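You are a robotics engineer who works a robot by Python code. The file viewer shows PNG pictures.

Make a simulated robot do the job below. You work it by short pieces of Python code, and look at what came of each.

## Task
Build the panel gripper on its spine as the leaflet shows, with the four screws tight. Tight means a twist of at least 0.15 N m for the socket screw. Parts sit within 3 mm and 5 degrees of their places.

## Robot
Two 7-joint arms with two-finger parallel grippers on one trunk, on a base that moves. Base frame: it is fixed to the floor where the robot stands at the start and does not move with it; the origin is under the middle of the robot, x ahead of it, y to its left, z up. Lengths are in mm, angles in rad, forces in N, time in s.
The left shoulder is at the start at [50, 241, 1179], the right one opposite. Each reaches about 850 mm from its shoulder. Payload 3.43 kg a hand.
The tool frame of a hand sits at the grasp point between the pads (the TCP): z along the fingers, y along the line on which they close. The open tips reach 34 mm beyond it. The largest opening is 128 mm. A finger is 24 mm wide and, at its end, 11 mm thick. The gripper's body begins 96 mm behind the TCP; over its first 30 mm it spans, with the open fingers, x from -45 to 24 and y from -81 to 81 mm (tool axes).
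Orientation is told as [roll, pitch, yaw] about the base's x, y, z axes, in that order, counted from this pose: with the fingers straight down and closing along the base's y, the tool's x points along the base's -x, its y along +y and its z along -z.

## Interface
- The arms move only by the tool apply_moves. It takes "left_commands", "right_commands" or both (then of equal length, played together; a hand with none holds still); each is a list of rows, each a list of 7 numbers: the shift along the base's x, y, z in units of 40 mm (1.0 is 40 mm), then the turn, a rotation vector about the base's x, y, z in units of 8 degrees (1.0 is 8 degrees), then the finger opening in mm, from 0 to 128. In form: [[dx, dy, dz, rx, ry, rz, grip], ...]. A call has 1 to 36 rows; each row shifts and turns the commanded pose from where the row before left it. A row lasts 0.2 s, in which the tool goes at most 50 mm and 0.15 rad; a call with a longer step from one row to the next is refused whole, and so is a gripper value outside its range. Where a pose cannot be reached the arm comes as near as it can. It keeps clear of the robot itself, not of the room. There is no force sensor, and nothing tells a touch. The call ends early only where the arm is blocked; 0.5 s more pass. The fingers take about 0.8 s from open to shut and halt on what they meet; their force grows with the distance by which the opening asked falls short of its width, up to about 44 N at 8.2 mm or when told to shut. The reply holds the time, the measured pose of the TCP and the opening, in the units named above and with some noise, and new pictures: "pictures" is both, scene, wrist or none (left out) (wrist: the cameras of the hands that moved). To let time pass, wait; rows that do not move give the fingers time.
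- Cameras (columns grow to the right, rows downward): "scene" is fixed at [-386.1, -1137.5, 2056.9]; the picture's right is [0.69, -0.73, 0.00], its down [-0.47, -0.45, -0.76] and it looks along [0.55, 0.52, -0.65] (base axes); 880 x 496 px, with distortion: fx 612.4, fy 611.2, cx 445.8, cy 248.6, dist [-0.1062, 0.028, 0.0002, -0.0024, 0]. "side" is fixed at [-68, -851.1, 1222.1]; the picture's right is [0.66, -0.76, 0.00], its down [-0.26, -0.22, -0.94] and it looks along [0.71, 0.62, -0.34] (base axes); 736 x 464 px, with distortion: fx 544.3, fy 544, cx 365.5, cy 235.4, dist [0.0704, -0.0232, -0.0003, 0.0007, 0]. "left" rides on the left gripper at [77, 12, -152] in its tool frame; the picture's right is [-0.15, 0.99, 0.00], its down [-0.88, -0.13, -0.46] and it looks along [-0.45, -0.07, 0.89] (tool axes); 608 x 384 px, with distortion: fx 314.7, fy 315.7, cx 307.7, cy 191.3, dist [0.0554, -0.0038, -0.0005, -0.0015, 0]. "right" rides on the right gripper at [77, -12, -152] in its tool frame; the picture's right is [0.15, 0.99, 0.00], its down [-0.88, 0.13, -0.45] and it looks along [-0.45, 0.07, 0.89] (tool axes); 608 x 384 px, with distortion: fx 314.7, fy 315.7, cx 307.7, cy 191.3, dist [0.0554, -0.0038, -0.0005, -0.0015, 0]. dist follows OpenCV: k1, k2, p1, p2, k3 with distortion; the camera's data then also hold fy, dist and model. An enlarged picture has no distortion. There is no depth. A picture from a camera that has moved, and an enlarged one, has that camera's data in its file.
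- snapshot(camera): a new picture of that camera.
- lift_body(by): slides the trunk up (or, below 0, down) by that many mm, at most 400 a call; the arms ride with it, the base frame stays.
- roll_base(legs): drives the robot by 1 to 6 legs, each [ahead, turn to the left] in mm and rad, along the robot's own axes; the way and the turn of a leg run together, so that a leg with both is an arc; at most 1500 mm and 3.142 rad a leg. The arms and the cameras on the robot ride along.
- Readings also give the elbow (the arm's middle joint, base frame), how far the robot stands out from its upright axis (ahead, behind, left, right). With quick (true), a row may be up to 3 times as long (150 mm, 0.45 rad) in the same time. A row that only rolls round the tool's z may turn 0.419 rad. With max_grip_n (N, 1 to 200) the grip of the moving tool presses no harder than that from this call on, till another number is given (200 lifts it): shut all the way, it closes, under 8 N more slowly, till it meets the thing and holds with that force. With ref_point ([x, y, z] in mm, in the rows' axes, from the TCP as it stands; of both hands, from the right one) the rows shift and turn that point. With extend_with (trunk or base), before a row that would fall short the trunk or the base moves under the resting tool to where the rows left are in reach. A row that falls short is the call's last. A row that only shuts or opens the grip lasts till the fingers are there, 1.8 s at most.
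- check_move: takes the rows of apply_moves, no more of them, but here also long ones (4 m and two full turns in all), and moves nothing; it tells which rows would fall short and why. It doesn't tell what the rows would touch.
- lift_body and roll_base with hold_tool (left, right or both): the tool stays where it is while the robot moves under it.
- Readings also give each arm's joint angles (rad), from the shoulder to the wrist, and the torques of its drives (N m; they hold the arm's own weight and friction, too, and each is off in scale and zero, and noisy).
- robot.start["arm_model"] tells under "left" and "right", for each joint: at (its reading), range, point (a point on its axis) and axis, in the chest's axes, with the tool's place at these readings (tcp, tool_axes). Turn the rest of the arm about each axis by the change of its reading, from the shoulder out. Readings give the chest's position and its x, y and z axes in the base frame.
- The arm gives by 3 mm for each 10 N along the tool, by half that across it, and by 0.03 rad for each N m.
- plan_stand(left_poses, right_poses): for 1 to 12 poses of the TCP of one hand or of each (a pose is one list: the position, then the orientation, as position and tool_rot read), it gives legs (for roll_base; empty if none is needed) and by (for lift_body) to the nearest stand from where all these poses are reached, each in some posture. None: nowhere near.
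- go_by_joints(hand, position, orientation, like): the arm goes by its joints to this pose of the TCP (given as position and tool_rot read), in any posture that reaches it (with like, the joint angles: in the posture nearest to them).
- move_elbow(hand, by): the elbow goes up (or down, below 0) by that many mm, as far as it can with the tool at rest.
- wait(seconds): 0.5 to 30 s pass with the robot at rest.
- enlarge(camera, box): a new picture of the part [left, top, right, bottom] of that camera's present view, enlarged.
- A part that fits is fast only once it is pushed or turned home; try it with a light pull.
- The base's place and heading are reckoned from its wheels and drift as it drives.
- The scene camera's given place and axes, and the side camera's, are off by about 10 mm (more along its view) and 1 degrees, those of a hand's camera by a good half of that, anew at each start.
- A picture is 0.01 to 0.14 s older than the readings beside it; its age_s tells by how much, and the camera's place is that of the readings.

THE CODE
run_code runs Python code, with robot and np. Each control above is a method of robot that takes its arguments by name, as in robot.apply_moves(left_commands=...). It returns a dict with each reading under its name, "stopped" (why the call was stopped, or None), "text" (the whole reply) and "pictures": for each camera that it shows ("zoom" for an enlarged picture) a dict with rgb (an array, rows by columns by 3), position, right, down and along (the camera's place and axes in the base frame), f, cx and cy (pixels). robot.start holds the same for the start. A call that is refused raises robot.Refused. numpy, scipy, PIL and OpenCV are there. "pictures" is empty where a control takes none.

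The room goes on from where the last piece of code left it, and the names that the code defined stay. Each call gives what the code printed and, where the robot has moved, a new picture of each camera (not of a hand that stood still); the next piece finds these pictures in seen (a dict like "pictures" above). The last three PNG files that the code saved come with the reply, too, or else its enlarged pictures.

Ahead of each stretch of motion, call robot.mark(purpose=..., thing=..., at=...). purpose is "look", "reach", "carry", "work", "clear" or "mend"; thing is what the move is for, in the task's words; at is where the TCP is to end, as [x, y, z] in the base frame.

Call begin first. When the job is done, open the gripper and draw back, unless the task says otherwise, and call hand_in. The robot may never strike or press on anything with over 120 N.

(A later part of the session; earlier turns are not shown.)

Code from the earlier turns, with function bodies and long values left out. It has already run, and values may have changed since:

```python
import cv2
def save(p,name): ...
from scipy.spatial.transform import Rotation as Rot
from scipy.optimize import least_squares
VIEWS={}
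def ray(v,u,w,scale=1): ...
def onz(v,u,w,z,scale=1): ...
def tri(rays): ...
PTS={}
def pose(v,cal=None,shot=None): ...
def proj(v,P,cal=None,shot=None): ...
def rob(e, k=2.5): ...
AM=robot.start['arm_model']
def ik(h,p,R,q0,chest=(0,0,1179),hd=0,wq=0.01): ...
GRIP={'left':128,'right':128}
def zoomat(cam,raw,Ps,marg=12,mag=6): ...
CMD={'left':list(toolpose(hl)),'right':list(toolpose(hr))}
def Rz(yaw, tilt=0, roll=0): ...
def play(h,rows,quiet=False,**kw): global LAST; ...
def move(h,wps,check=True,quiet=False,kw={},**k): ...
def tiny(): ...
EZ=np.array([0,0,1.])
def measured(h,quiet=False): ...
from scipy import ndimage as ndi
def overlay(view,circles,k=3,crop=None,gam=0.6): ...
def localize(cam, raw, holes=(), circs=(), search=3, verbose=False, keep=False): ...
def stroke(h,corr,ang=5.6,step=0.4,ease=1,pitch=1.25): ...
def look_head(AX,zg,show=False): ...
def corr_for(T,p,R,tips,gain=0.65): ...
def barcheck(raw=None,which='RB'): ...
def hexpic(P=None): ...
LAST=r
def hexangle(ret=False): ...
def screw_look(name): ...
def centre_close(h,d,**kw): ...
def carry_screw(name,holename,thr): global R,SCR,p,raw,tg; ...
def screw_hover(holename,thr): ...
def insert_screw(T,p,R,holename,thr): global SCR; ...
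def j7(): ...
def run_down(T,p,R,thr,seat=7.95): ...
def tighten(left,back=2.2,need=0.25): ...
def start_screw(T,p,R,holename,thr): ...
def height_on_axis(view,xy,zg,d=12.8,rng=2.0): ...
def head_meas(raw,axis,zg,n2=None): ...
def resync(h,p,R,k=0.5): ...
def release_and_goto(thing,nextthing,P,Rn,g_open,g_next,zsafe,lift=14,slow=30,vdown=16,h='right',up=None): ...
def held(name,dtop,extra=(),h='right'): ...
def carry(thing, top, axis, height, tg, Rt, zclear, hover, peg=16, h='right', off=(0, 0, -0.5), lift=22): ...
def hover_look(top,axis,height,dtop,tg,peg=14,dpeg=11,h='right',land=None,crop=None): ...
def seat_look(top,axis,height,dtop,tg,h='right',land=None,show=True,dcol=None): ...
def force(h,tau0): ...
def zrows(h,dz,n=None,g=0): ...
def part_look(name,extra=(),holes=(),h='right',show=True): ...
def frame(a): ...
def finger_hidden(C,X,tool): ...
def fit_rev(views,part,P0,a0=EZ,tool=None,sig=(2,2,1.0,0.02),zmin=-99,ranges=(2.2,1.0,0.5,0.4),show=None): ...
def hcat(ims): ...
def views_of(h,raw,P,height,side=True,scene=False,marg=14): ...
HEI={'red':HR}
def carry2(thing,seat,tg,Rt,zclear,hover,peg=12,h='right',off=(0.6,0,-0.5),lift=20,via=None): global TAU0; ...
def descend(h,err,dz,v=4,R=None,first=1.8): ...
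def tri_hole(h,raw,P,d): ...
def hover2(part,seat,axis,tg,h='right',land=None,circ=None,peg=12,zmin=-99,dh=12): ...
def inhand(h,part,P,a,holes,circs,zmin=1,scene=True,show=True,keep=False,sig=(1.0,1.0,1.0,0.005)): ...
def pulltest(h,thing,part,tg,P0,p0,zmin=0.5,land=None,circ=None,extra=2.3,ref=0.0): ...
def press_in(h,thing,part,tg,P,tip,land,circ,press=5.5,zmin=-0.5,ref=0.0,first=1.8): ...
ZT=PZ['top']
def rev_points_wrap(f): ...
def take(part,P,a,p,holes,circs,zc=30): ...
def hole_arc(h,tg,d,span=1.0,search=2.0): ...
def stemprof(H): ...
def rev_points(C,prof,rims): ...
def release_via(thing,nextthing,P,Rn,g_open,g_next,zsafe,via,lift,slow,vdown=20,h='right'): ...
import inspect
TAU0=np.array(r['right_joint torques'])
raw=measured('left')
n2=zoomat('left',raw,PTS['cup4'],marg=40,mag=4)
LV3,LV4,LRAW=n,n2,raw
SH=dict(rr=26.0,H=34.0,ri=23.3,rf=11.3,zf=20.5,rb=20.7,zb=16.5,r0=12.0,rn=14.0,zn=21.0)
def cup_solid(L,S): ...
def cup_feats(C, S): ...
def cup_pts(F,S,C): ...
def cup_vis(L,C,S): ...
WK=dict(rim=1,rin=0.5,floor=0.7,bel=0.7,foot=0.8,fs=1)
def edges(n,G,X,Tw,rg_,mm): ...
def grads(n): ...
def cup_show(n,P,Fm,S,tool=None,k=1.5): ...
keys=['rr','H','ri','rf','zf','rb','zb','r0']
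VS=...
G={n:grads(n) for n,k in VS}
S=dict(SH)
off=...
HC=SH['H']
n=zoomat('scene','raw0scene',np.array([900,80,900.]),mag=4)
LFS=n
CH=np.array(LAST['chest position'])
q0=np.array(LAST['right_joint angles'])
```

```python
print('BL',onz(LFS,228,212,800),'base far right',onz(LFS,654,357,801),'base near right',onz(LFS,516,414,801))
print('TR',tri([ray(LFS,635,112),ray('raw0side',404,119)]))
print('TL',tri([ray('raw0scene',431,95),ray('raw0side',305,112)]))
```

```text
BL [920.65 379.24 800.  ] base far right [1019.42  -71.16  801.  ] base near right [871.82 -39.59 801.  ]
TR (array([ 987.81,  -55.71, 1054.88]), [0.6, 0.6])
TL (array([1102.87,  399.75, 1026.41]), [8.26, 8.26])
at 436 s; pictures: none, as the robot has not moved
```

```python
def fit_cup(views,P0,a0=EZ,tool=None,sig=(2,2,1.5,0.03),ranges=(2.4,1.2,0.7,0.5),show=None,occ=None):
    S=SH; P0=np.array(P0,float); F0=frame(np.array(a0,float)); x=np.zeros(5); G={n:grads(n) for n in views}
    st=lambda x:(P0+x[:3],Rot.from_rotvec([x[3],x[4],0]).as_matrix()@F0)
    for rg_ in ranges:
        P,Fm=st(x); M=[]
        for n in views:
            C,_=pose(VIEWS[n]); Cl=(C-P)@Fm; F=cup_feats(Cl,S); L,T=cup_pts(F,S,Cl); X=L@Fm.T+P; mm=np.linalg.norm(Cl)/VIEWS[n]['f']
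            k,nv,e,w=edges(n,G[n],X,T@Fm.T,rg_,mm); k&=cup_vis(L,Cl,S)&~finger_hidden(C,X,tool); w=w*np.array([WK[f[0]] for f in F])
            M.append((n,L[k],nv[k],e[k],w[k],mm))
        def f(x):
            P,Fm=st(x); r=[w*rob(((proj(n,L@Fm.T+P)-e)*nv).sum(1)*mm/0.2,0.7)*0.35 for n,L,nv,e,w,mm in M if len(L)]
            return np.concatenate(r+[x/np.array([sig[0],sig[1],sig[2],sig[3],sig[3]])])
        s=least_squares(f,x,x_scale=[1,1,1,.02,.02]); x=s.x
    P,Fm=st(x); sdv=np.sqrt(np.diag(np.linalg.inv(s.jac.T@s.jac)))
    print('  fit cup',[(n.split('_')[0],len(L),round(float(np.median(np.abs(((proj(n,L@Fm.T+P)-e)*nv).sum(1))*mm)),2)) for n,L,nv,e,w,mm in M if len(L)],'sd',sdv*[1,1,1,1000,1000])
    if show is not None:
        for n in views: show.append(cup_show(n,P,Fm,S,tool,k=1.5 if n.split('_')[0] in('left','right') else 2))
    return P,Fm[:,2]
def cup_meas(h,P,a,holes=(),circs=(),side=True,scene=False,sig=(2,2,1.5,0.03),ranges=(2.4,1.2,0.7,0.5),show=True):
    global RAW,CV
    RAW=measured(h,True); p,R=localize(h,RAW,list(holes),list(circs),verbose=True); sh=[]
    if callable(P): P,a=P(p,R)
    Ps=np.array([P+[0,0,-14],P+[0,0,HC]]); vs=[zoomat(h,RAW,Ps,marg=62,mag=3)]
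    if side: vs.append(zoomat('side','raw0side',Ps,marg=14,mag=6))
    if scene: vs.append(zoomat('scene','raw0scene',Ps,marg=14,mag=6))
    CV=vs
    P,a=fit_cup(vs,P,a,tool=(p,R,LAST[h+'_width']+(1.3 if GRIP[h]==0 else 0)),sig=sig,ranges=ranges,show=sh)
    print('  foot',P,'rim in tool',R.T@(P+a*HC-p),'foot in tool',R.T@(P-p),'axis',1000*a[:2])
    if show: save(hcat(sh),'a.png')
    return p,R,P,a
YC=-0.8
C1=PTS['cup1']+[0.3,0.6,0]
release_and_goto('silver stem','suction cup',C1+[0,-1.0,15],Rz(YC),30,68,1003,lift=44,slow=40,vdown=18)
p,R,P,a=cup_meas('right',C1-[0,0,HC],EZ,side=False,scene=False,sig=(3,3,0.7,0.005))
```

```text
right t 441.9 pos [ 849.8 -177.2  850.4] err [0.11 1.68 1.46] roterr [2.15 2.09 3.  ] w 68.3 q [ 1.38  0.2  -1.47  0.62 -1.73  1.46 -1.92] tau [16.93, 0.26, 2.84, 0.88, 0.06, -0.03, 0.0] 
  loc [] cost 2.3 tool [ 850.35 -177.86  849.82] tilt [0.89 2.6 ] true-cmd [0.66 1.02 0.88]
  fit cup [('right', 165, 0.05)] sd [0.21 0.18 0.33 4.52 4.47]
  foot [ 848.56 -177.48  799.65] rim in tool [ 1.49 -1.05 15.76] foot in tool [ 1.39 -1.05 50.18] axis [-0.76 -0.3 ]
at 442 s; pictures: scene, right, side, a.png
```

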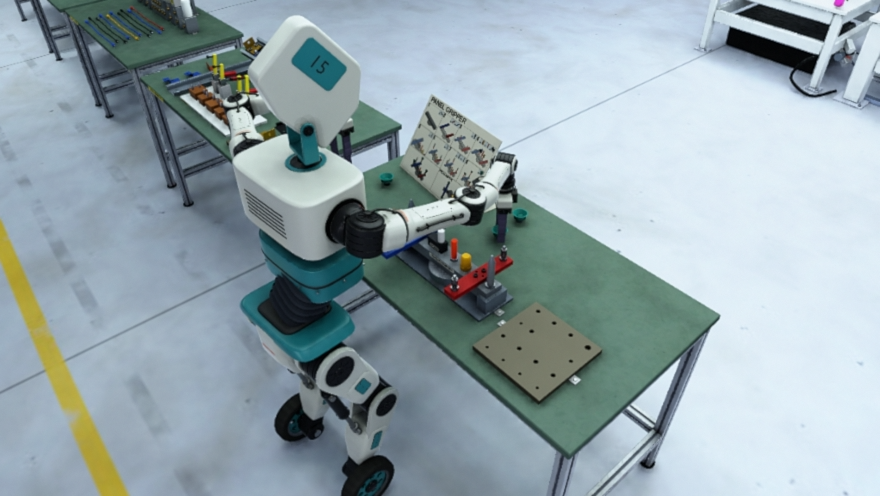

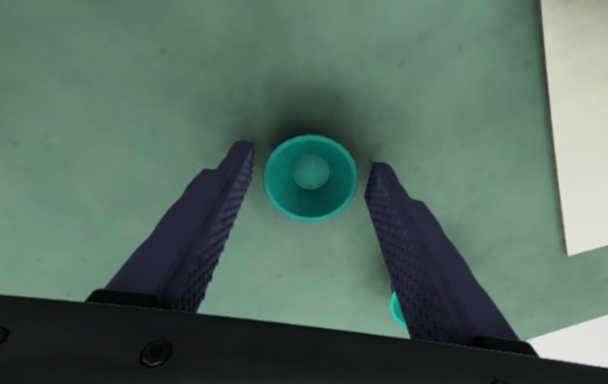

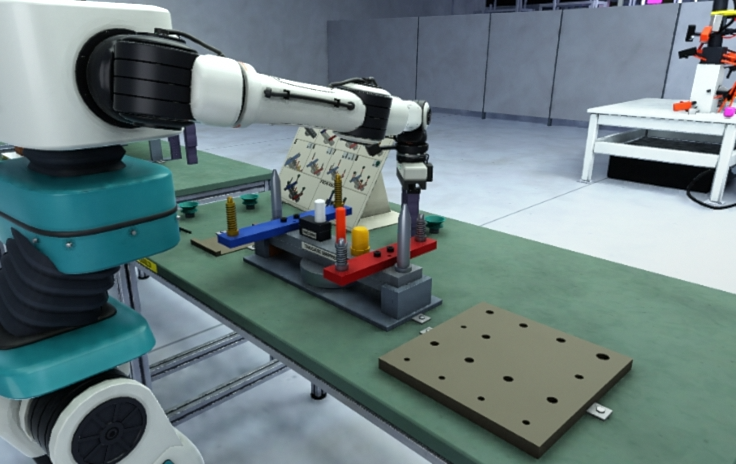

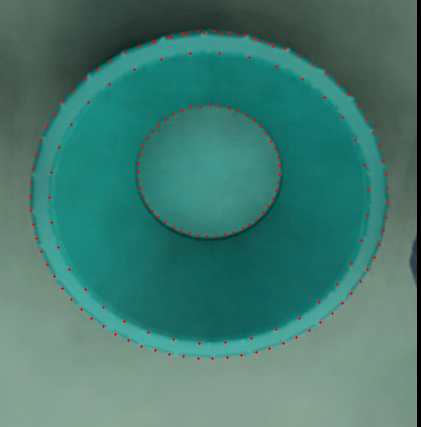

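```python
d=P+a*HC-p; d[2]=0
centre_close('right',0.6*d)
p,R,P,a=cup_meas('right',P,a,side=False,sig=(2,2,1,0.03))
seat,axis=R.T@(P-p),R.T@a
```

```text
right t 443.2 pos [ 848.3 -178.9  849.8] err [-0.3  -0.24  0.86] roterr [ 2.11 -0.74  1.  ] w 49.3 q [ 1.38  0.21 -1.47  0.65 -1.73  1.46 -1.91] tau [16.91, 0.09, 3.08, 0.79, 0.08, 0.02, -0.05] 
  loc [] cost 1.9 tool [ 848.65 -178.12  850.15] tilt [1.02 1.99] true-cmd [0.05 0.54 1.21]
  fit cup [('right', 151, 0.07)] sd [ 0.41  0.38  0.49 10.8  10.05]
  foot [ 847.94 -177.62  799.74] rim in tool [ 0.74 -0.39 16.  ] foot in tool [ 0.75 -0.21 50.41] axis [-2.86 -5.93]
at 443 s; pictures: scene, right, side, a.png
```

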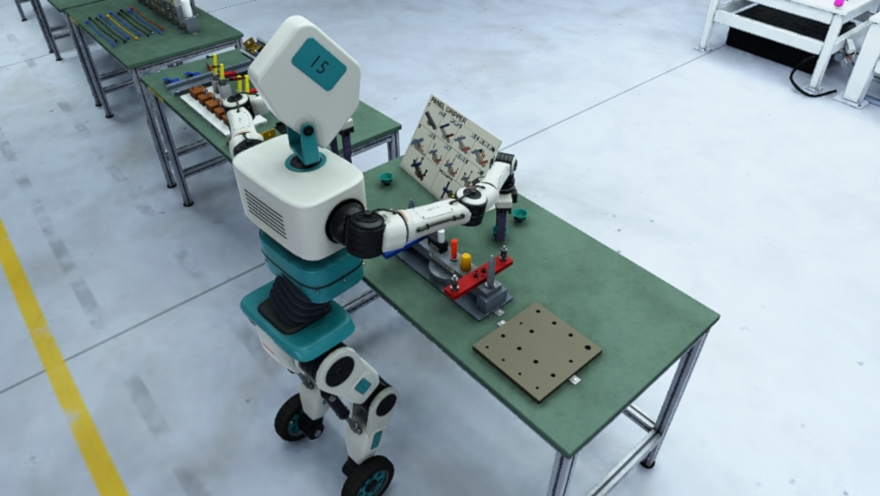

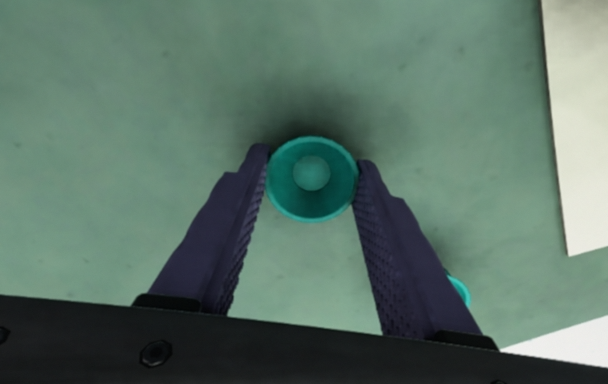

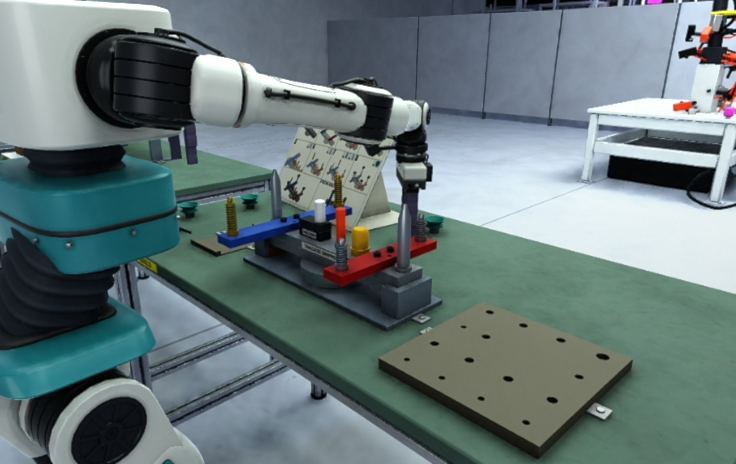

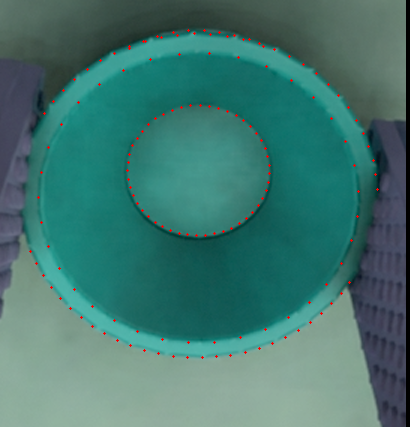

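```python
def carry_cup(h,seat,top,Rt,zfoot,hover=4.5,off=(0.4,1.0,1.0),via=None,lift=15):
    global TAU0
    hov=np.array(top)+[0,0,hover]-Rt@seat-np.array(off); zs=zfoot-(Rt@seat)[2]; c=CMD[h][0]
    robot.mark(purpose='carry',thing='suction cup',at=[float(hov[0]),float(hov[1]),float(hov[2]-hover-11)])
    wps=[(c+[0,0,lift],None,0,14),([c[0],c[1],zs],None,0,28)]; bl=[4,45]
    if via is not None: wps.append(([via[0][0],via[0][1],zs],via[1],0,34)); bl.append(70)
    wps+=[([hov[0],hov[1],zs],Rt,0,34),(hov+[0,0,9],Rt,0,12),(hov,Rt,0,5)]; bl+=[14,2]
    r=move(h,wps,blend=bl,w=0.14); TAU0=np.array(r[h+'_joint torques']); return r
def cup_hover(h,seat,axis,top,holes,circs,side=True,scene=False):
    p,R,P,a=cup_meas(h,lambda p,R:(p+R@seat,R@axis),None,holes,circs,side=side,scene=scene,sig=(1.5,1.5,1.5,0.02))
    print('  foot rel top',P-top)
    ims=[overlay(n,[(top,7.2,(0,255,255)),(top-[0,0,11],16,(0,255,255)),(P,2*SH['r0'],(255,0,0)),(P,9.8,(0,255,0)),(np.r_[top[:2],ZT+9],21.8,(0,255,255))],2,(420,440)) for n in CV]
    save(hcat(ims),'b.png'); return p,R,P,a
top=PTS['SR_near']*[1,1,0]+[0,0,ZT+50.1]; print(top)
carry_cup('right',seat,top,Rz(YC),972)
LC=['hdRn','hdRf','yelT','redT','pinRT']
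p,R,P,a=cup_hover('right',seat,axis,top,[],LC)
```

```text
[ 500.27 -305.45  941.99]
right t 448.3 pos [ 501.1 -305.3  996.5] err [0.55 1.55 0.6 ] roterr [3.55 0.66 1.  ] w 49.3 q [ 1.47  1.44 -1.23  2.44 -1.4   1.73 -1.33] tau [5.07, 0.96, 3.93, -1.0, 0.03, -0.02, -0.04] 
  loc ['yelT', 'redT'] cost 1.3 tool [ 501.58 -305.33  996.71] tilt [0.62 2.6 ] true-cmd [1.03 1.52 0.81]
  fit cup [('right', 151, 0.07), ('side', 123, 0.1)] sd [0.16 0.16 0.1  4.9  4.88]
  foot [ 500.77 -304.81  946.34] rim in tool [ 0.81 -0.44 15.95] foot in tool [ 0.8  -0.25 50.36] axis [-2.76 -6.13]
  foot rel top [0.5  0.64 4.35]
at 448 s; pictures: scene, right, side, a.png, b.png
```

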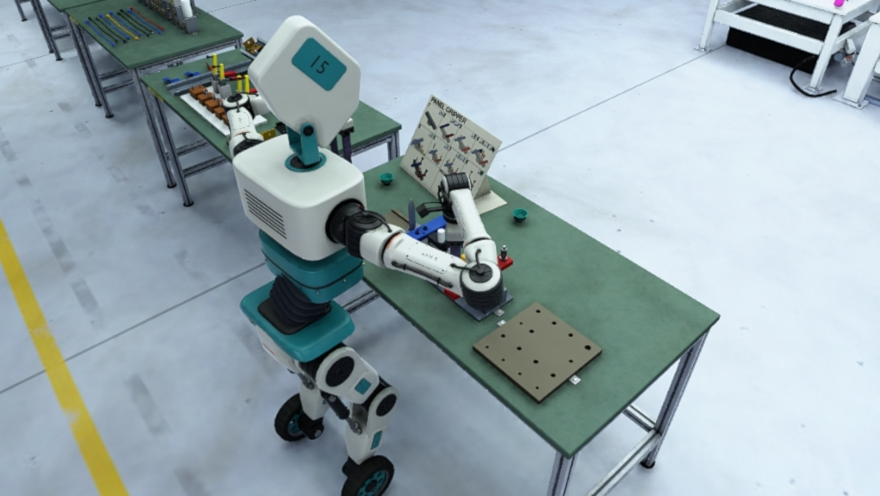

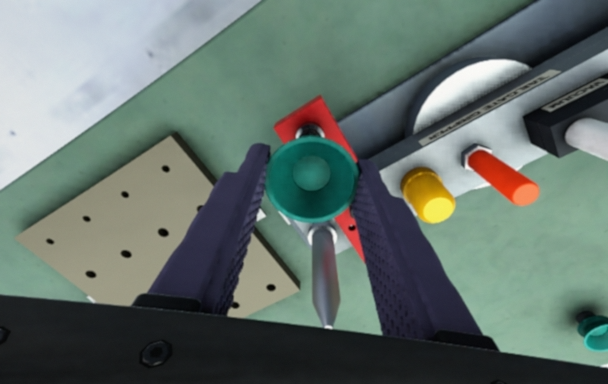

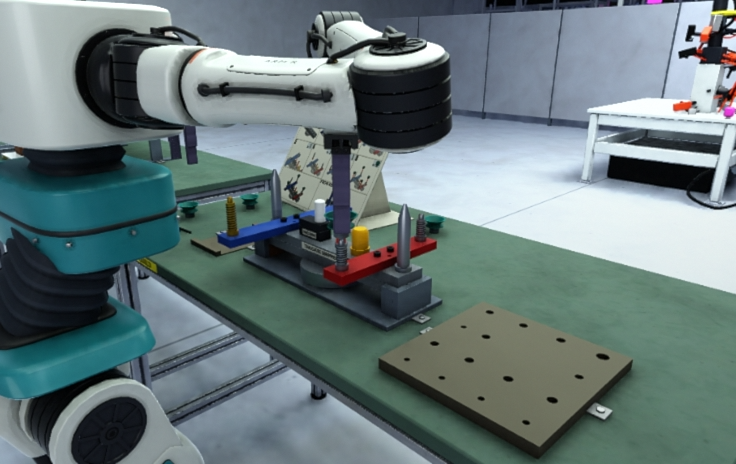

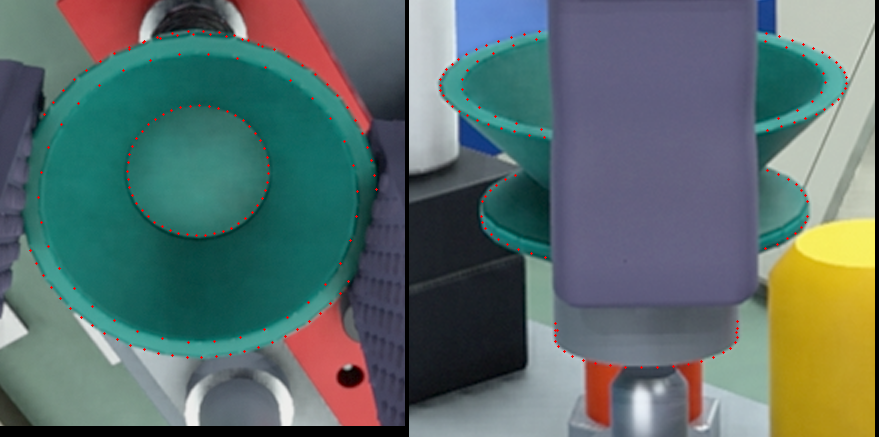

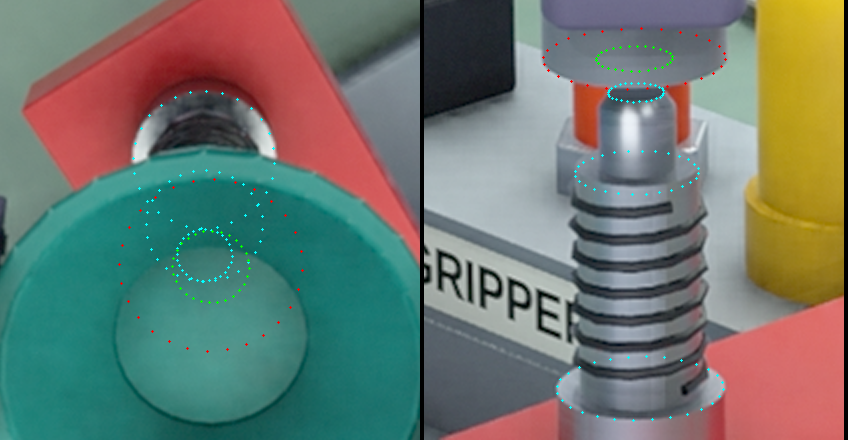

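```python
def cup_enter(h,P,top,depth=5.5,gain=0.6):
    c,Rc=CMD[h]; d=-(P-top)*gain; d[2]=0; gap=(P-top)[2]
    move(h,[(c+d+[0,0,-1.5],Rc,0,1.8),(c+d+[0,0,-gap-depth],Rc,0,3.0)],blend=0.6,ease=1)
    F=force(h,TAU0); print('F',F); return F
seat,axis=R.T@(P-p),R.T@a; ref=p[2]-CMD['right'][0][2]
cup_enter('right',P,top)
p,R,P,a=cup_hover('right',seat,axis,top,[],LC)
```

```text
right t 449.6 pos [ 500.1 -305.7  986.6] err [-0.15  1.53  0.55] roterr [2.15 2.09 1.  ] w 49.3 q [ 1.44  1.45 -1.25  2.45 -1.43  1.71 -1.34] tau [4.87, 1.28, 4.12, -0.84, -0.06, -0.16, -0.07] 
F [ 0.55  0.27 -0.29]
  loc ['yelT', 'redT'] cost 1.6 tool [ 501.08 -305.84  987.51] tilt [-0.06  3.3 ] true-cmd [0.83 1.39 1.46]
  fit cup [('right', 151, 0.08), ('side', 123, 0.1)] sd [0.17 0.16 0.1  5.   5.02]
  foot [ 500.39 -305.36  936.94] rim in tool [ 0.7  -0.39 16.15] foot in tool [ 0.66 -0.16 50.57] axis [-3.23 -6.1 ]
  foot rel top [ 0.11  0.1  -5.05]
at 450 s; pictures: scene, right, side, a.png, b.png
```

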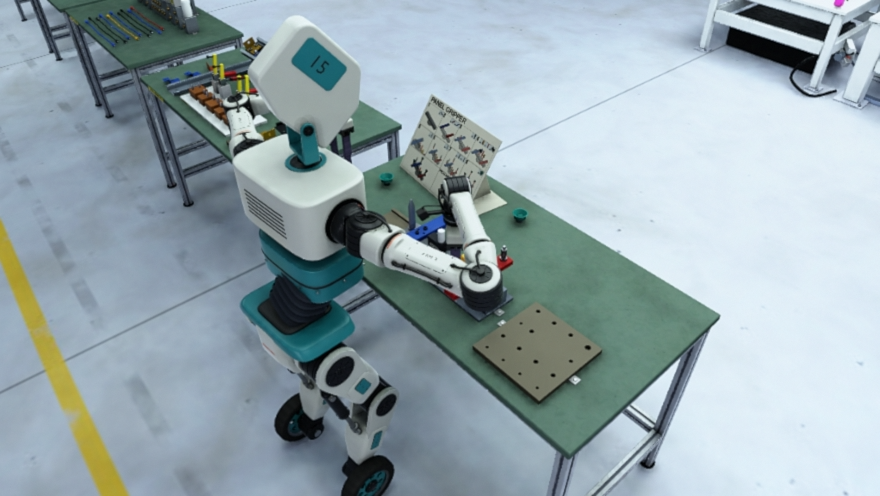

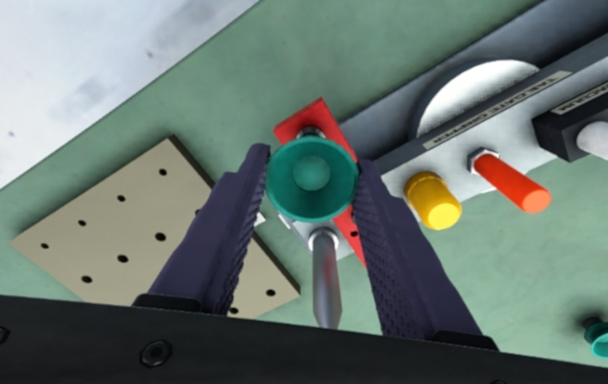

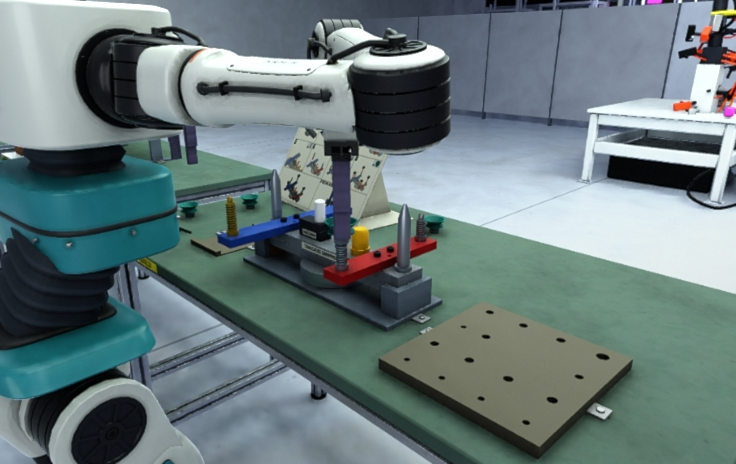

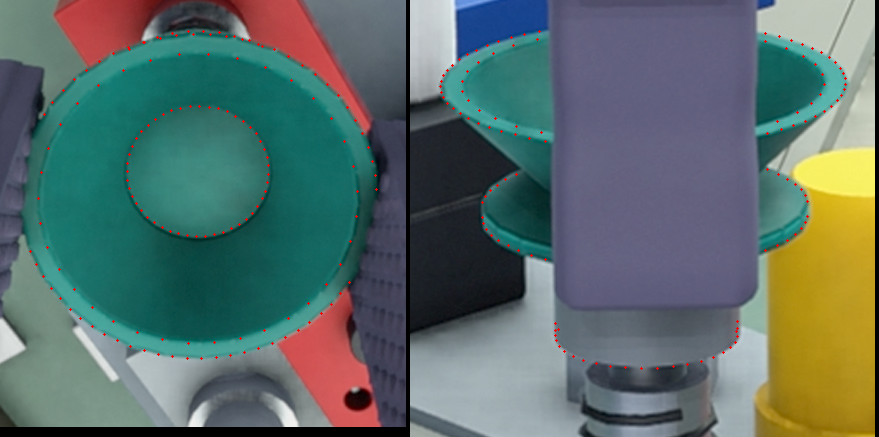

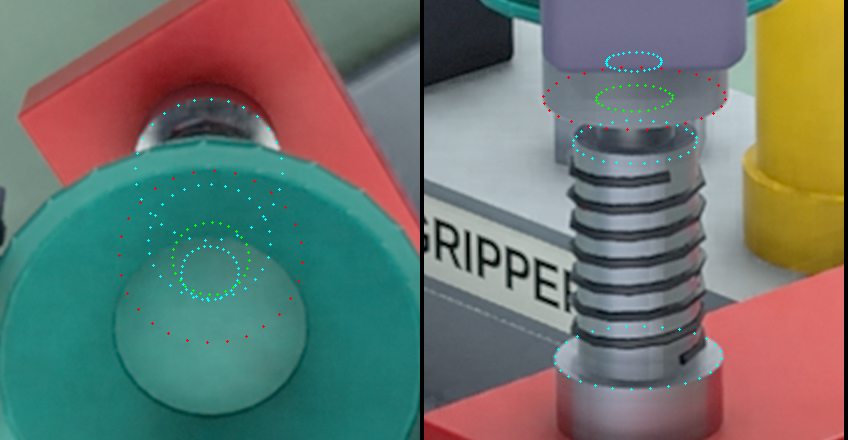

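```python
def cup_press(h,P,p,R,a,top,holes,circs,press=5.0,lat=np.zeros(3),extra=2.3,side=True,scene=False):
    seat,axis=R.T@(P-p),R.T@a; ref=p[2]-CMD[h][0][2]; c,Rc=CMD[h]; rem=(P-top)[2]+11
    robot.mark(purpose='work',thing='suction cup',at=[float(x) for x in p-[0,0,rem]])
    if np.linalg.norm(lat)>0: move(h,[(c+[0,0,-rem],Rc,0,3.0),(c+[0,0,-rem-press]+lat,Rc,0,3.0)],blend=1,ease=1)
    else: move(h,[(c+[0,0,-rem-press],Rc,0,3.0)],ease=1)
    F=force(h,TAU0); print('F',F)
    p,R,P,a=cup_hover(h,seat,axis,top,holes,circs,side,scene)
    if (P-top)[2]>-10.0 or abs(F[2])<8: print('NOT SEATED?'); return False,p,R,P,a
    up=max(p[2]-CMD[h][0][2]-ref,3)+extra; p0,P0=p.copy(),P.copy(); seat,axis=R.T@(P-p),R.T@a
    n=max(1,int(np.ceil(up/2.5))); dl=-lat*up/press
    play(h,[[float(dl[0])/n/40,float(dl[1])/n/40,float(up)/n/40,0,0,0,0]]*n,True); F=force(h,TAU0)
    p,R,P,a=cup_meas(h,lambda p,R:(p+R@seat,R@axis),None,holes,circs,side=side,scene=scene,sig=(1.5,1.5,1.5,0.02),show=False)
    print('  pull F',F,'rise %.2f hand rise %.2f'%(P[2]-P0[2],p[2]-p0[2]),'foot rel top',P-top)
    return (P[2]-P0[2]<0.5 and p[2]-p0[2]<0.9 and F[2]>2.2),p,R,P,a
ok,p,R,P,a=cup_press('right',P,p,R,a,top,[],LC); print(ok)
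```

```text
right t 450.8 pos [ 499.9 -305.2  982.4] err [-0.35  2.03  7.31] roterr [-1.43 -1.39  1.  ] w 49.3 q [ 1.43  1.45 -1.25  2.45 -1.45  1.69 -1.34] tau [1.41, 0.41, 0.78, -0.56, -0.37, -0.72, -0.03] 
F [  2.94   1.61 -17.43]
  loc ['yelT', 'redT'] cost 1.9 tool [ 500.61 -305.78  982.45] tilt [ 0.54 -1.77] true-cmd [0.36 1.45 7.35]
  fit cup [('right', 150, 0.08), ('side', 118, 0.11)] sd [0.17 0.16 0.1  5.08 5.21]
  foot [ 500.12 -305.48  931.87] rim in tool [ 0.64 -0.36 16.17] foot in tool [ 0.64 -0.16 50.58] axis [-5.64 -3.06]
  foot rel top [ -0.15  -0.03 -10.12]
  loc ['yelT', 'redT'] cost 2.0 tool [ 501.18 -305.91  982.38] tilt [-1.63  1.55] true-cmd [ 0.93  1.32 -0.91]
  fit cup [('right', 151, 0.08), ('side', 119, 0.11)] sd [0.17 0.16 0.1  4.92 4.89]
  foot [ 500.32 -305.51  931.97] rim in tool [ 0.8  -0.41 16.  ] foot in tool [ 0.81 -0.25 50.41] axis [-0.77 -3.37]
  pull F [0.87 1.34 8.26] rise 0.10 hand rise -0.07 foot rel top [  0.05  -0.06 -10.02]
True
at 452 s; pictures: scene, right, side, a.png, b.png
```

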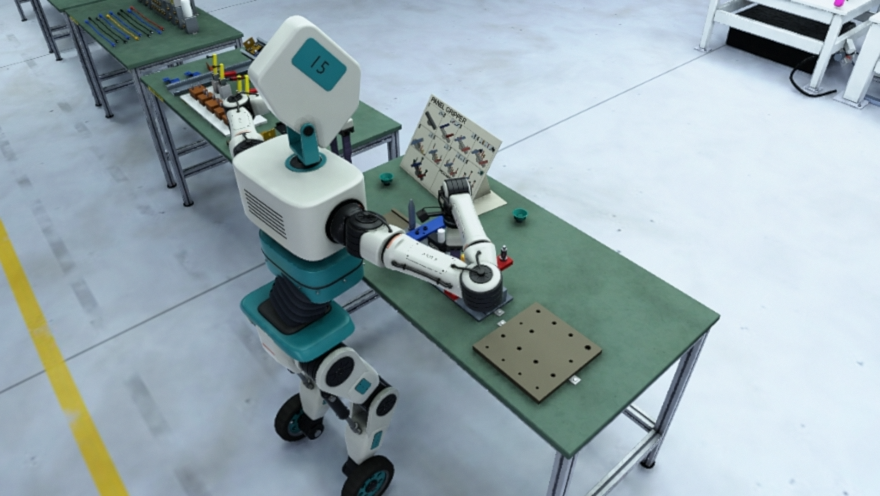

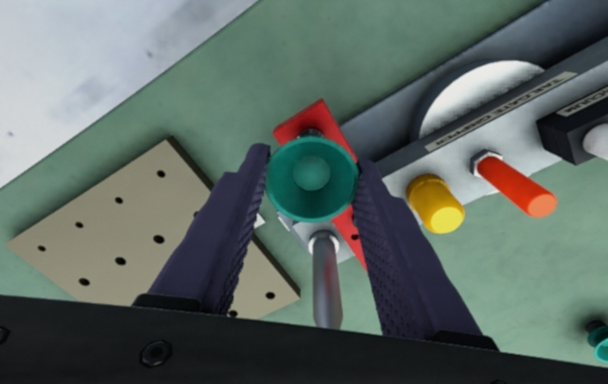

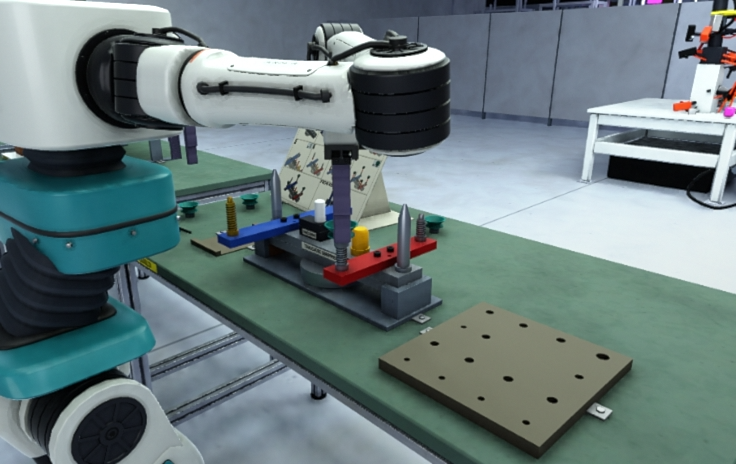

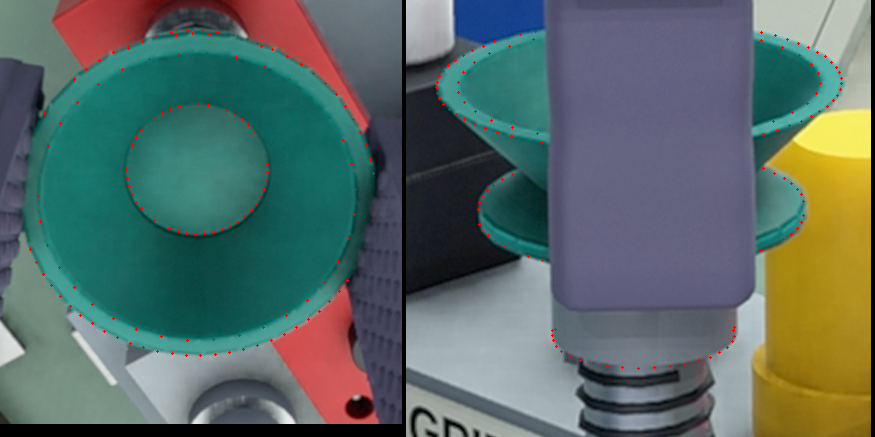

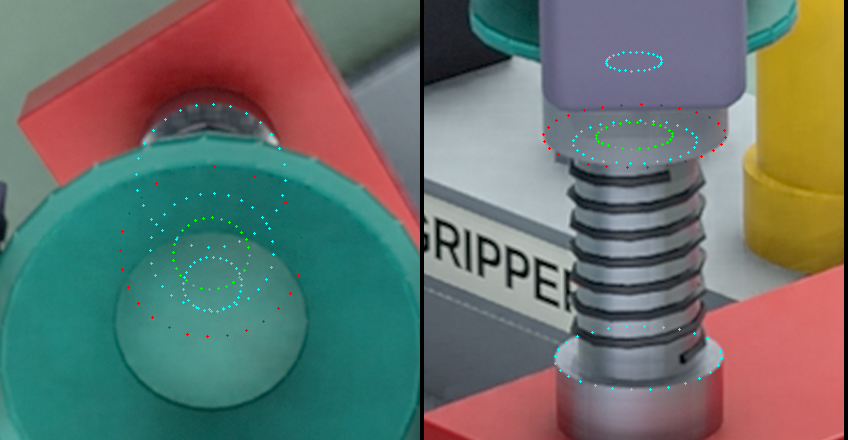

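```python
CUPS={'R_near':P.copy()}
TL=0.52; Rn=Rz(0.05,TL)
C2=PTS['cup2']+[-0.3,0.8,0]
Pt=C2-Rn[:,2]*15+[0,-1.2,-1.0]
release_and_goto('suction cup','suction cup',Pt,Rn,64,70,1026,lift=24,slow=42,vdown=18)
p,R,P,a=cup_meas('right',C2-[0,0,HC],EZ,side=False,scene=False,sig=(3,3,0.7,0.005),ranges=(3,2,1,0.6))
```

```text
right t 458.1 pos [ 961.8 -166.8  846.9] err [2.47 2.45 0.95] roterr [ 4.29  1.21 -0.52] w 69.5 q [ 1.32  0.19 -1.46  0.62 -2.    0.93 -2.67] tau [17.22, -0.02, 3.01, 1.15, -0.22, -0.46, 0.02] 
  loc [] cost 0.8 tool [ 961.43 -166.53  847.16] tilt [   4.48 -518.11] true-cmd [2.09 2.72 1.21]
  fit cup [('right', 192, 0.08)] sd [0.44 0.15 0.29 3.75 3.57]
  foot [ 967.36 -167.18  799.31] rim in tool [ 1.56 -1.03 14.57] foot in tool [18.57 -1.13 44.48] axis [-0.94 -0.89]
at 458 s; pictures: scene, right, side, a.png
```

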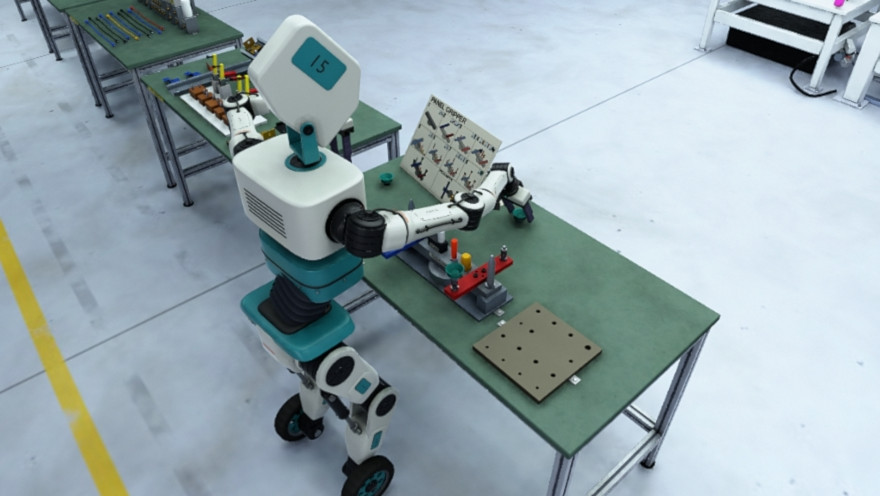

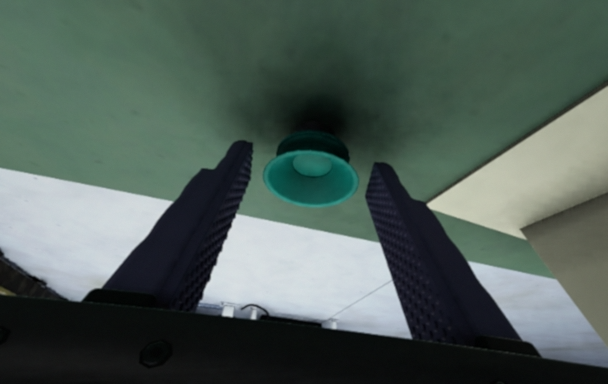

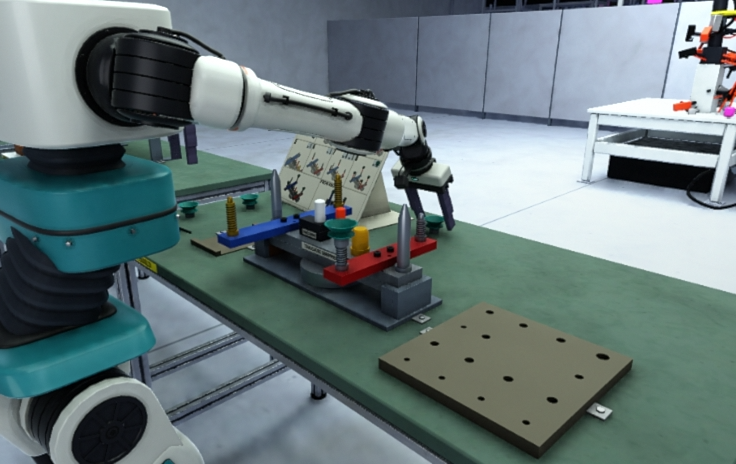

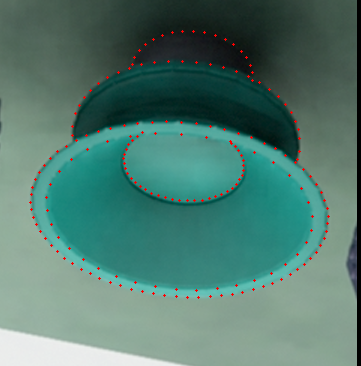

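```python
e=R.T@(P+a*HC-p); d=R@np.array([e[0]*0.5,e[1]*0.6,0])
centre_close('right',d)
p,R,P,a=cup_meas('right',P,a,side=False,sig=(2,2,1,0.03))
seat,axis=R.T@(P-p),R.T@a
assert 47<LAST['right_width']<52 and np.linalg.norm(a[:2])<0.03
top=PTS['SR_far']*[1,1,0]+[0,0,ZT+50.1]; print(top)
Rt=Rz(-0.5,TL)
carry_cup('right',seat,top,Rt,972,hover=7,off=(0.4,1.0,1.0))
p,R,P,a=cup_hover('right',seat,axis,top,[],['hdRf','yelT'])
```

```text
right t 459.3 pos [ 958.3 -167.4  846.6] err [-0.39  2.49  1.04] roterr [ 4.29  1.21 -0.52] w 50.2 q [ 1.32  0.2  -1.46  0.63 -2.    0.93 -2.65] tau [17.19, -0.33, 3.08, 0.74, -0.19, -0.38, -0.03] 
  loc [] cost 0.8 tool [ 958.46 -167.65  846.3 ] tilt [   4.96 -517.74] true-cmd [-0.22  2.24  0.74]
  fit cup [('right', 180, 0.1)] sd [0.62 0.2  0.38 5.83 5.36]
  foot [ 966.49 -167.42  799.  ] rim in tool [-0.44 -0.4  15.08] foot in tool [16.43 -0.37 45.07] axis [-5.31 -5.39]
[ 689.42 -321.74  941.99]
right t 464.2 pos [ 681.4 -316.3  995.4] err [-0.65  2.21  0.13] roterr [3.25 0.5  0.49] w 50.2 q [ 1.49  1.13 -1.41  2.21 -2.06  1.65 -1.61] tau [8.95, 0.39, 5.47, -0.36, -0.54, -0.08, -0.06] 
  loc [] cost 1.5 tool [ 681.68 -315.52  995.76] tilt [   3.41 -518.82] true-cmd [-0.37  2.99  0.49]
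  fit cup [('right', 181, 0.1), ('side', 85, 0.25)] sd [0.19 0.13 0.13 4.63 4.07]
  foot [ 688.24 -319.41  948.82] rim in tool [-0.33 -0.37 14.61] foot in tool [16.66 -0.41 44.54] axis [-3.05 -0.17]
  foot rel top [-1.18  2.33  6.83]
at 464 s; pictures: scene, right, side, a.png, b.png
```

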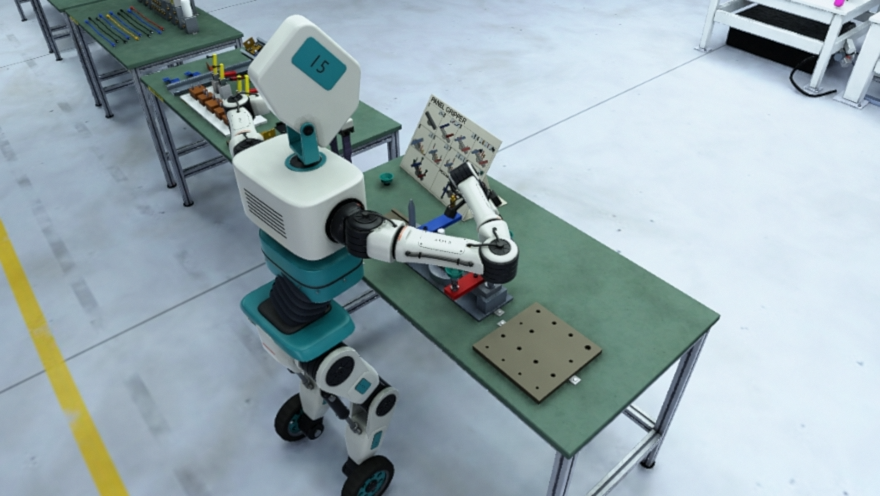

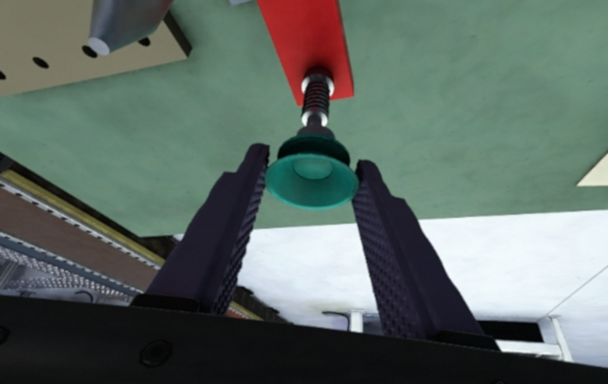

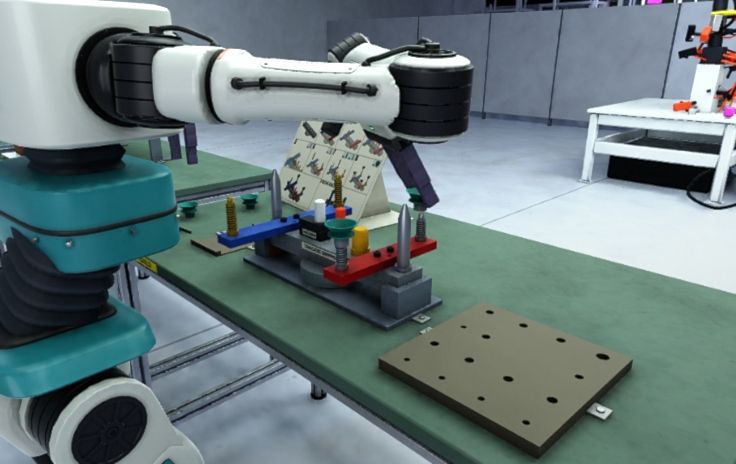

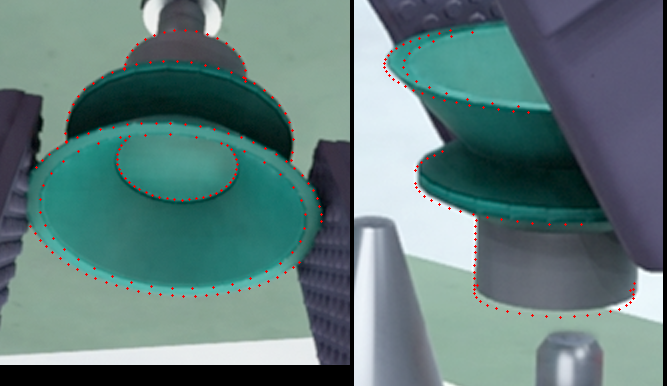

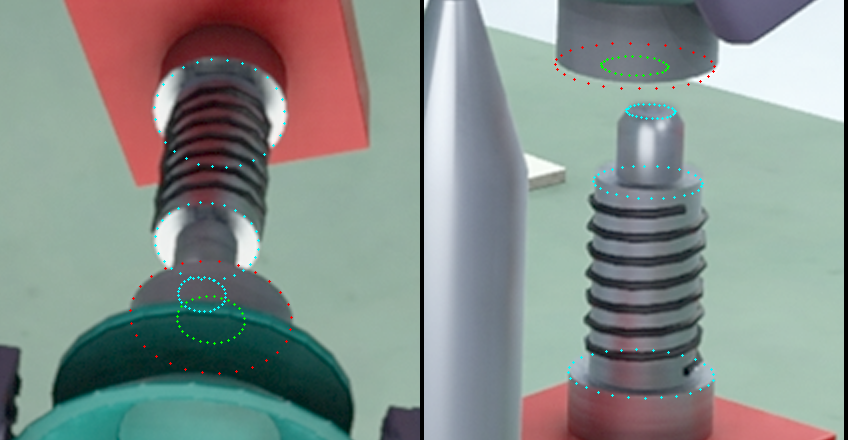

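```python
_fh=finger_hidden; OCC=[None]
def finger_hidden(C,X,tool):
    k=_fh(C,X,tool)
    if OCC[0] is not None and len(X):
        Pc,Fc=OCC[0]; L=(X-Pc)@Fc; Cl=(C-Pc)@Fc; d=Cl-L; d/=np.linalg.norm(d,axis=1)[:,None]; Q=L[:,None]+d[:,None]*np.arange(0,160,0.7)[None,:,None]
        z=Q[...,2]; r=np.hypot(Q[...,0],Q[...,1]); ro=np.interp(z,[0,12,SH['zb']-0.8,SH['zb']+0.8,SH['zn'],HC],[SH['r0'],SH['r0'],SH['rb'],SH['rb'],SH['rn'],SH['rr']])
        k=k|((z>-0.8)&(z<HC+0.5)&(r<ro+1.0)).any(1)
    return k
def cup_rel(h,part,S0,p,R,P,a,side=True):
    # stem and cup fitted in each view on its own; only the sideways offsets are combined
    tool=(p,R,LAST[h+'_width']+1.3); H=HEI[part]; rows=[];rhs=[];sh=[]; gaps=[]
    vs=[(zoomat(h,RAW,np.array([S0,S0+[0,0,H]]),marg=30,mag=4),CV[0])]
    if side: vs.append((zoomat('side','raw0side',np.array([S0,S0+[0,0,H]]),marg=14,mag=6),CV[1]))
    for ns,nc in vs:
        OCC[0]=(P,frame(a))
        try: Ps,As=fit_rev([ns],part,S0,EZ,tool=tool,sig=(1.0,1.0,0.5,0.002),zmin=0.5,show=sh)
        finally: OCC[0]=None
        Pc,Ac=fit_cup([nc],P,a,tool=tool,sig=(1.0,1.0,1.0,0.008),ranges=(1.5,0.8,0.5,0.4),show=sh)
        C,_=pose(VIEWS[nc]); v=(P-C)[:2]; u=np.array([v[1],-v[0]])/np.linalg.norm(v); t=Ps+As*H; e=Pc-t
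        print('   view',nc.split('_')[0],'u',u,'lat %.2f'%(u@e[:2]),'full',e,'stem-map',Ps-S0); rows.append(u); rhs.append(u@e[:2]); gaps.append(e)
    save(hcat(sh),'c.png')
    e=np.linalg.lstsq(np.array(rows),np.array(rhs),rcond=None)[0] if side else gaps[0][:2]
    print('  offset',e); return e,gaps
e,gaps=cup_rel('right','sv',top-[0,0,50.1],p,R,P,a)
```

```text
fit sv [('right', 79, 0.11)] sd [0.32 0.16 0.42 1.82 1.93]
  fit cup [('right', 182, 0.09)] sd [0.42 0.22 0.31 4.34 4.17]
   view right u [-0.4  -0.92] lat -1.67 full [-0.69  2.12  6.29] stem-map [-0.36  0.2   0.28]
  fit sv [('side', 103, 0.07)] sd [0.67 0.47 0.27 1.86 1.92]
  fit cup [('side', 95, 0.11)] sd [0.78 0.56 0.29 5.72 5.35]
   view side u [ 0.57 -0.82] lat -2.45 full [-1.13  2.2   7.26] stem-map [0.28 0.07 0.17]
  offset [-1.03  2.26]
at 464 s; pictures: c.png
```

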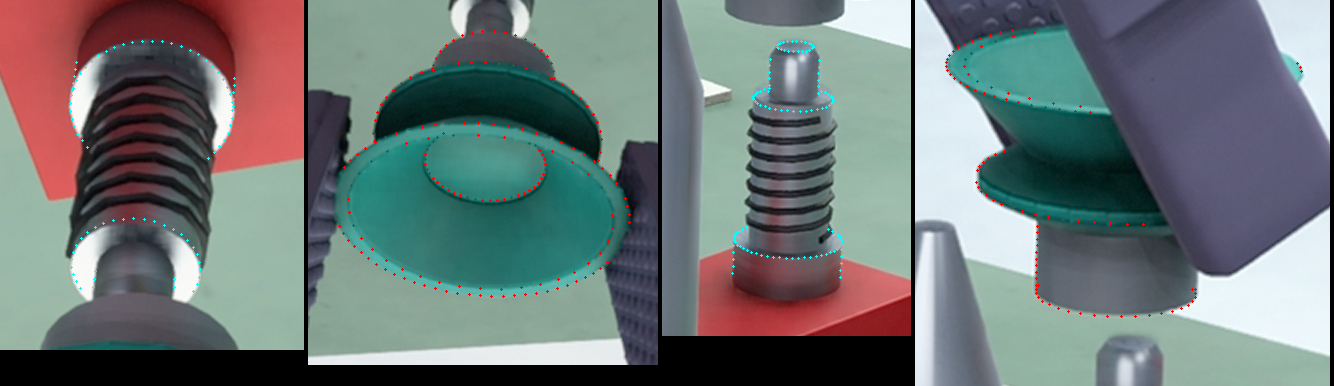

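```python
seat,axis=R.T@(P-p),R.T@a
c,Rc=CMD['right']; d=-0.72*np.r_[e,0]
r=move('right',[(c+d+[0,0,-3.0],Rc,0,2.0),(c+d+[0,0,-5.8],Rc,0,2.0)],blend=0.8,ease=1); TAU0=np.array(r['right_joint torques'])
p,R,P,a=cup_hover('right',seat,axis,top,[],['pinRT'])
e,gaps=cup_rel('right','sv',top-[0,0,50.1],p,R,P,a)
```

```text
right t 465.5 pos [ 681.8 -316.6  990.3] err [-0.99  3.54  0.83] roterr [3.25 0.5  0.49] w 50.2 q [ 1.48  1.14 -1.41  2.2  -2.08  1.64 -1.62] tau [8.84, 0.02, 5.29, -0.12, -0.59, -0.03, 0.01] 
  loc ['pinRT'] cost 2.5 tool [ 683.08 -317.46  991.37] tilt [   3.22 -517.63] true-cmd [0.28 2.68 1.9 ]
  fit cup [('right', 181, 0.09), ('side', 92, 0.09)] sd [0.16 0.12 0.1  4.18 3.66]
  foot [ 690.17 -321.57  943.87] rim in tool [-0.48 -0.34 15.32] foot in tool [16.38 -0.34 45.33] axis [-6.34  0.24]
  foot rel top [0.75 0.17 1.88]
  fit sv [('right', 63, 0.08)] sd [0.32 0.16 0.44 1.91 1.97]
  fit cup [('right', 180, 0.09)] sd [0.41 0.22 0.3  4.42 4.16]
   view right u [-0.4  -0.92] lat -0.12 full [ 0.47 -0.08  1.84] stem-map [0.13 0.33 0.15]
  fit sv [('side', 78, 0.07)] sd [0.67 0.47 0.29 1.88 1.94]
  fit cup [('side', 93, 0.09)] sd [0.78 0.56 0.3  5.69 5.34]
   view side u [ 0.57 -0.82] lat 0.25 full [0.58 0.09 1.7 ] stem-map [0.26 0.09 0.19]
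  offset [ 0.39 -0.04]
at 465 s; pictures: scene, right, side, a.png, b.png, c.png
```

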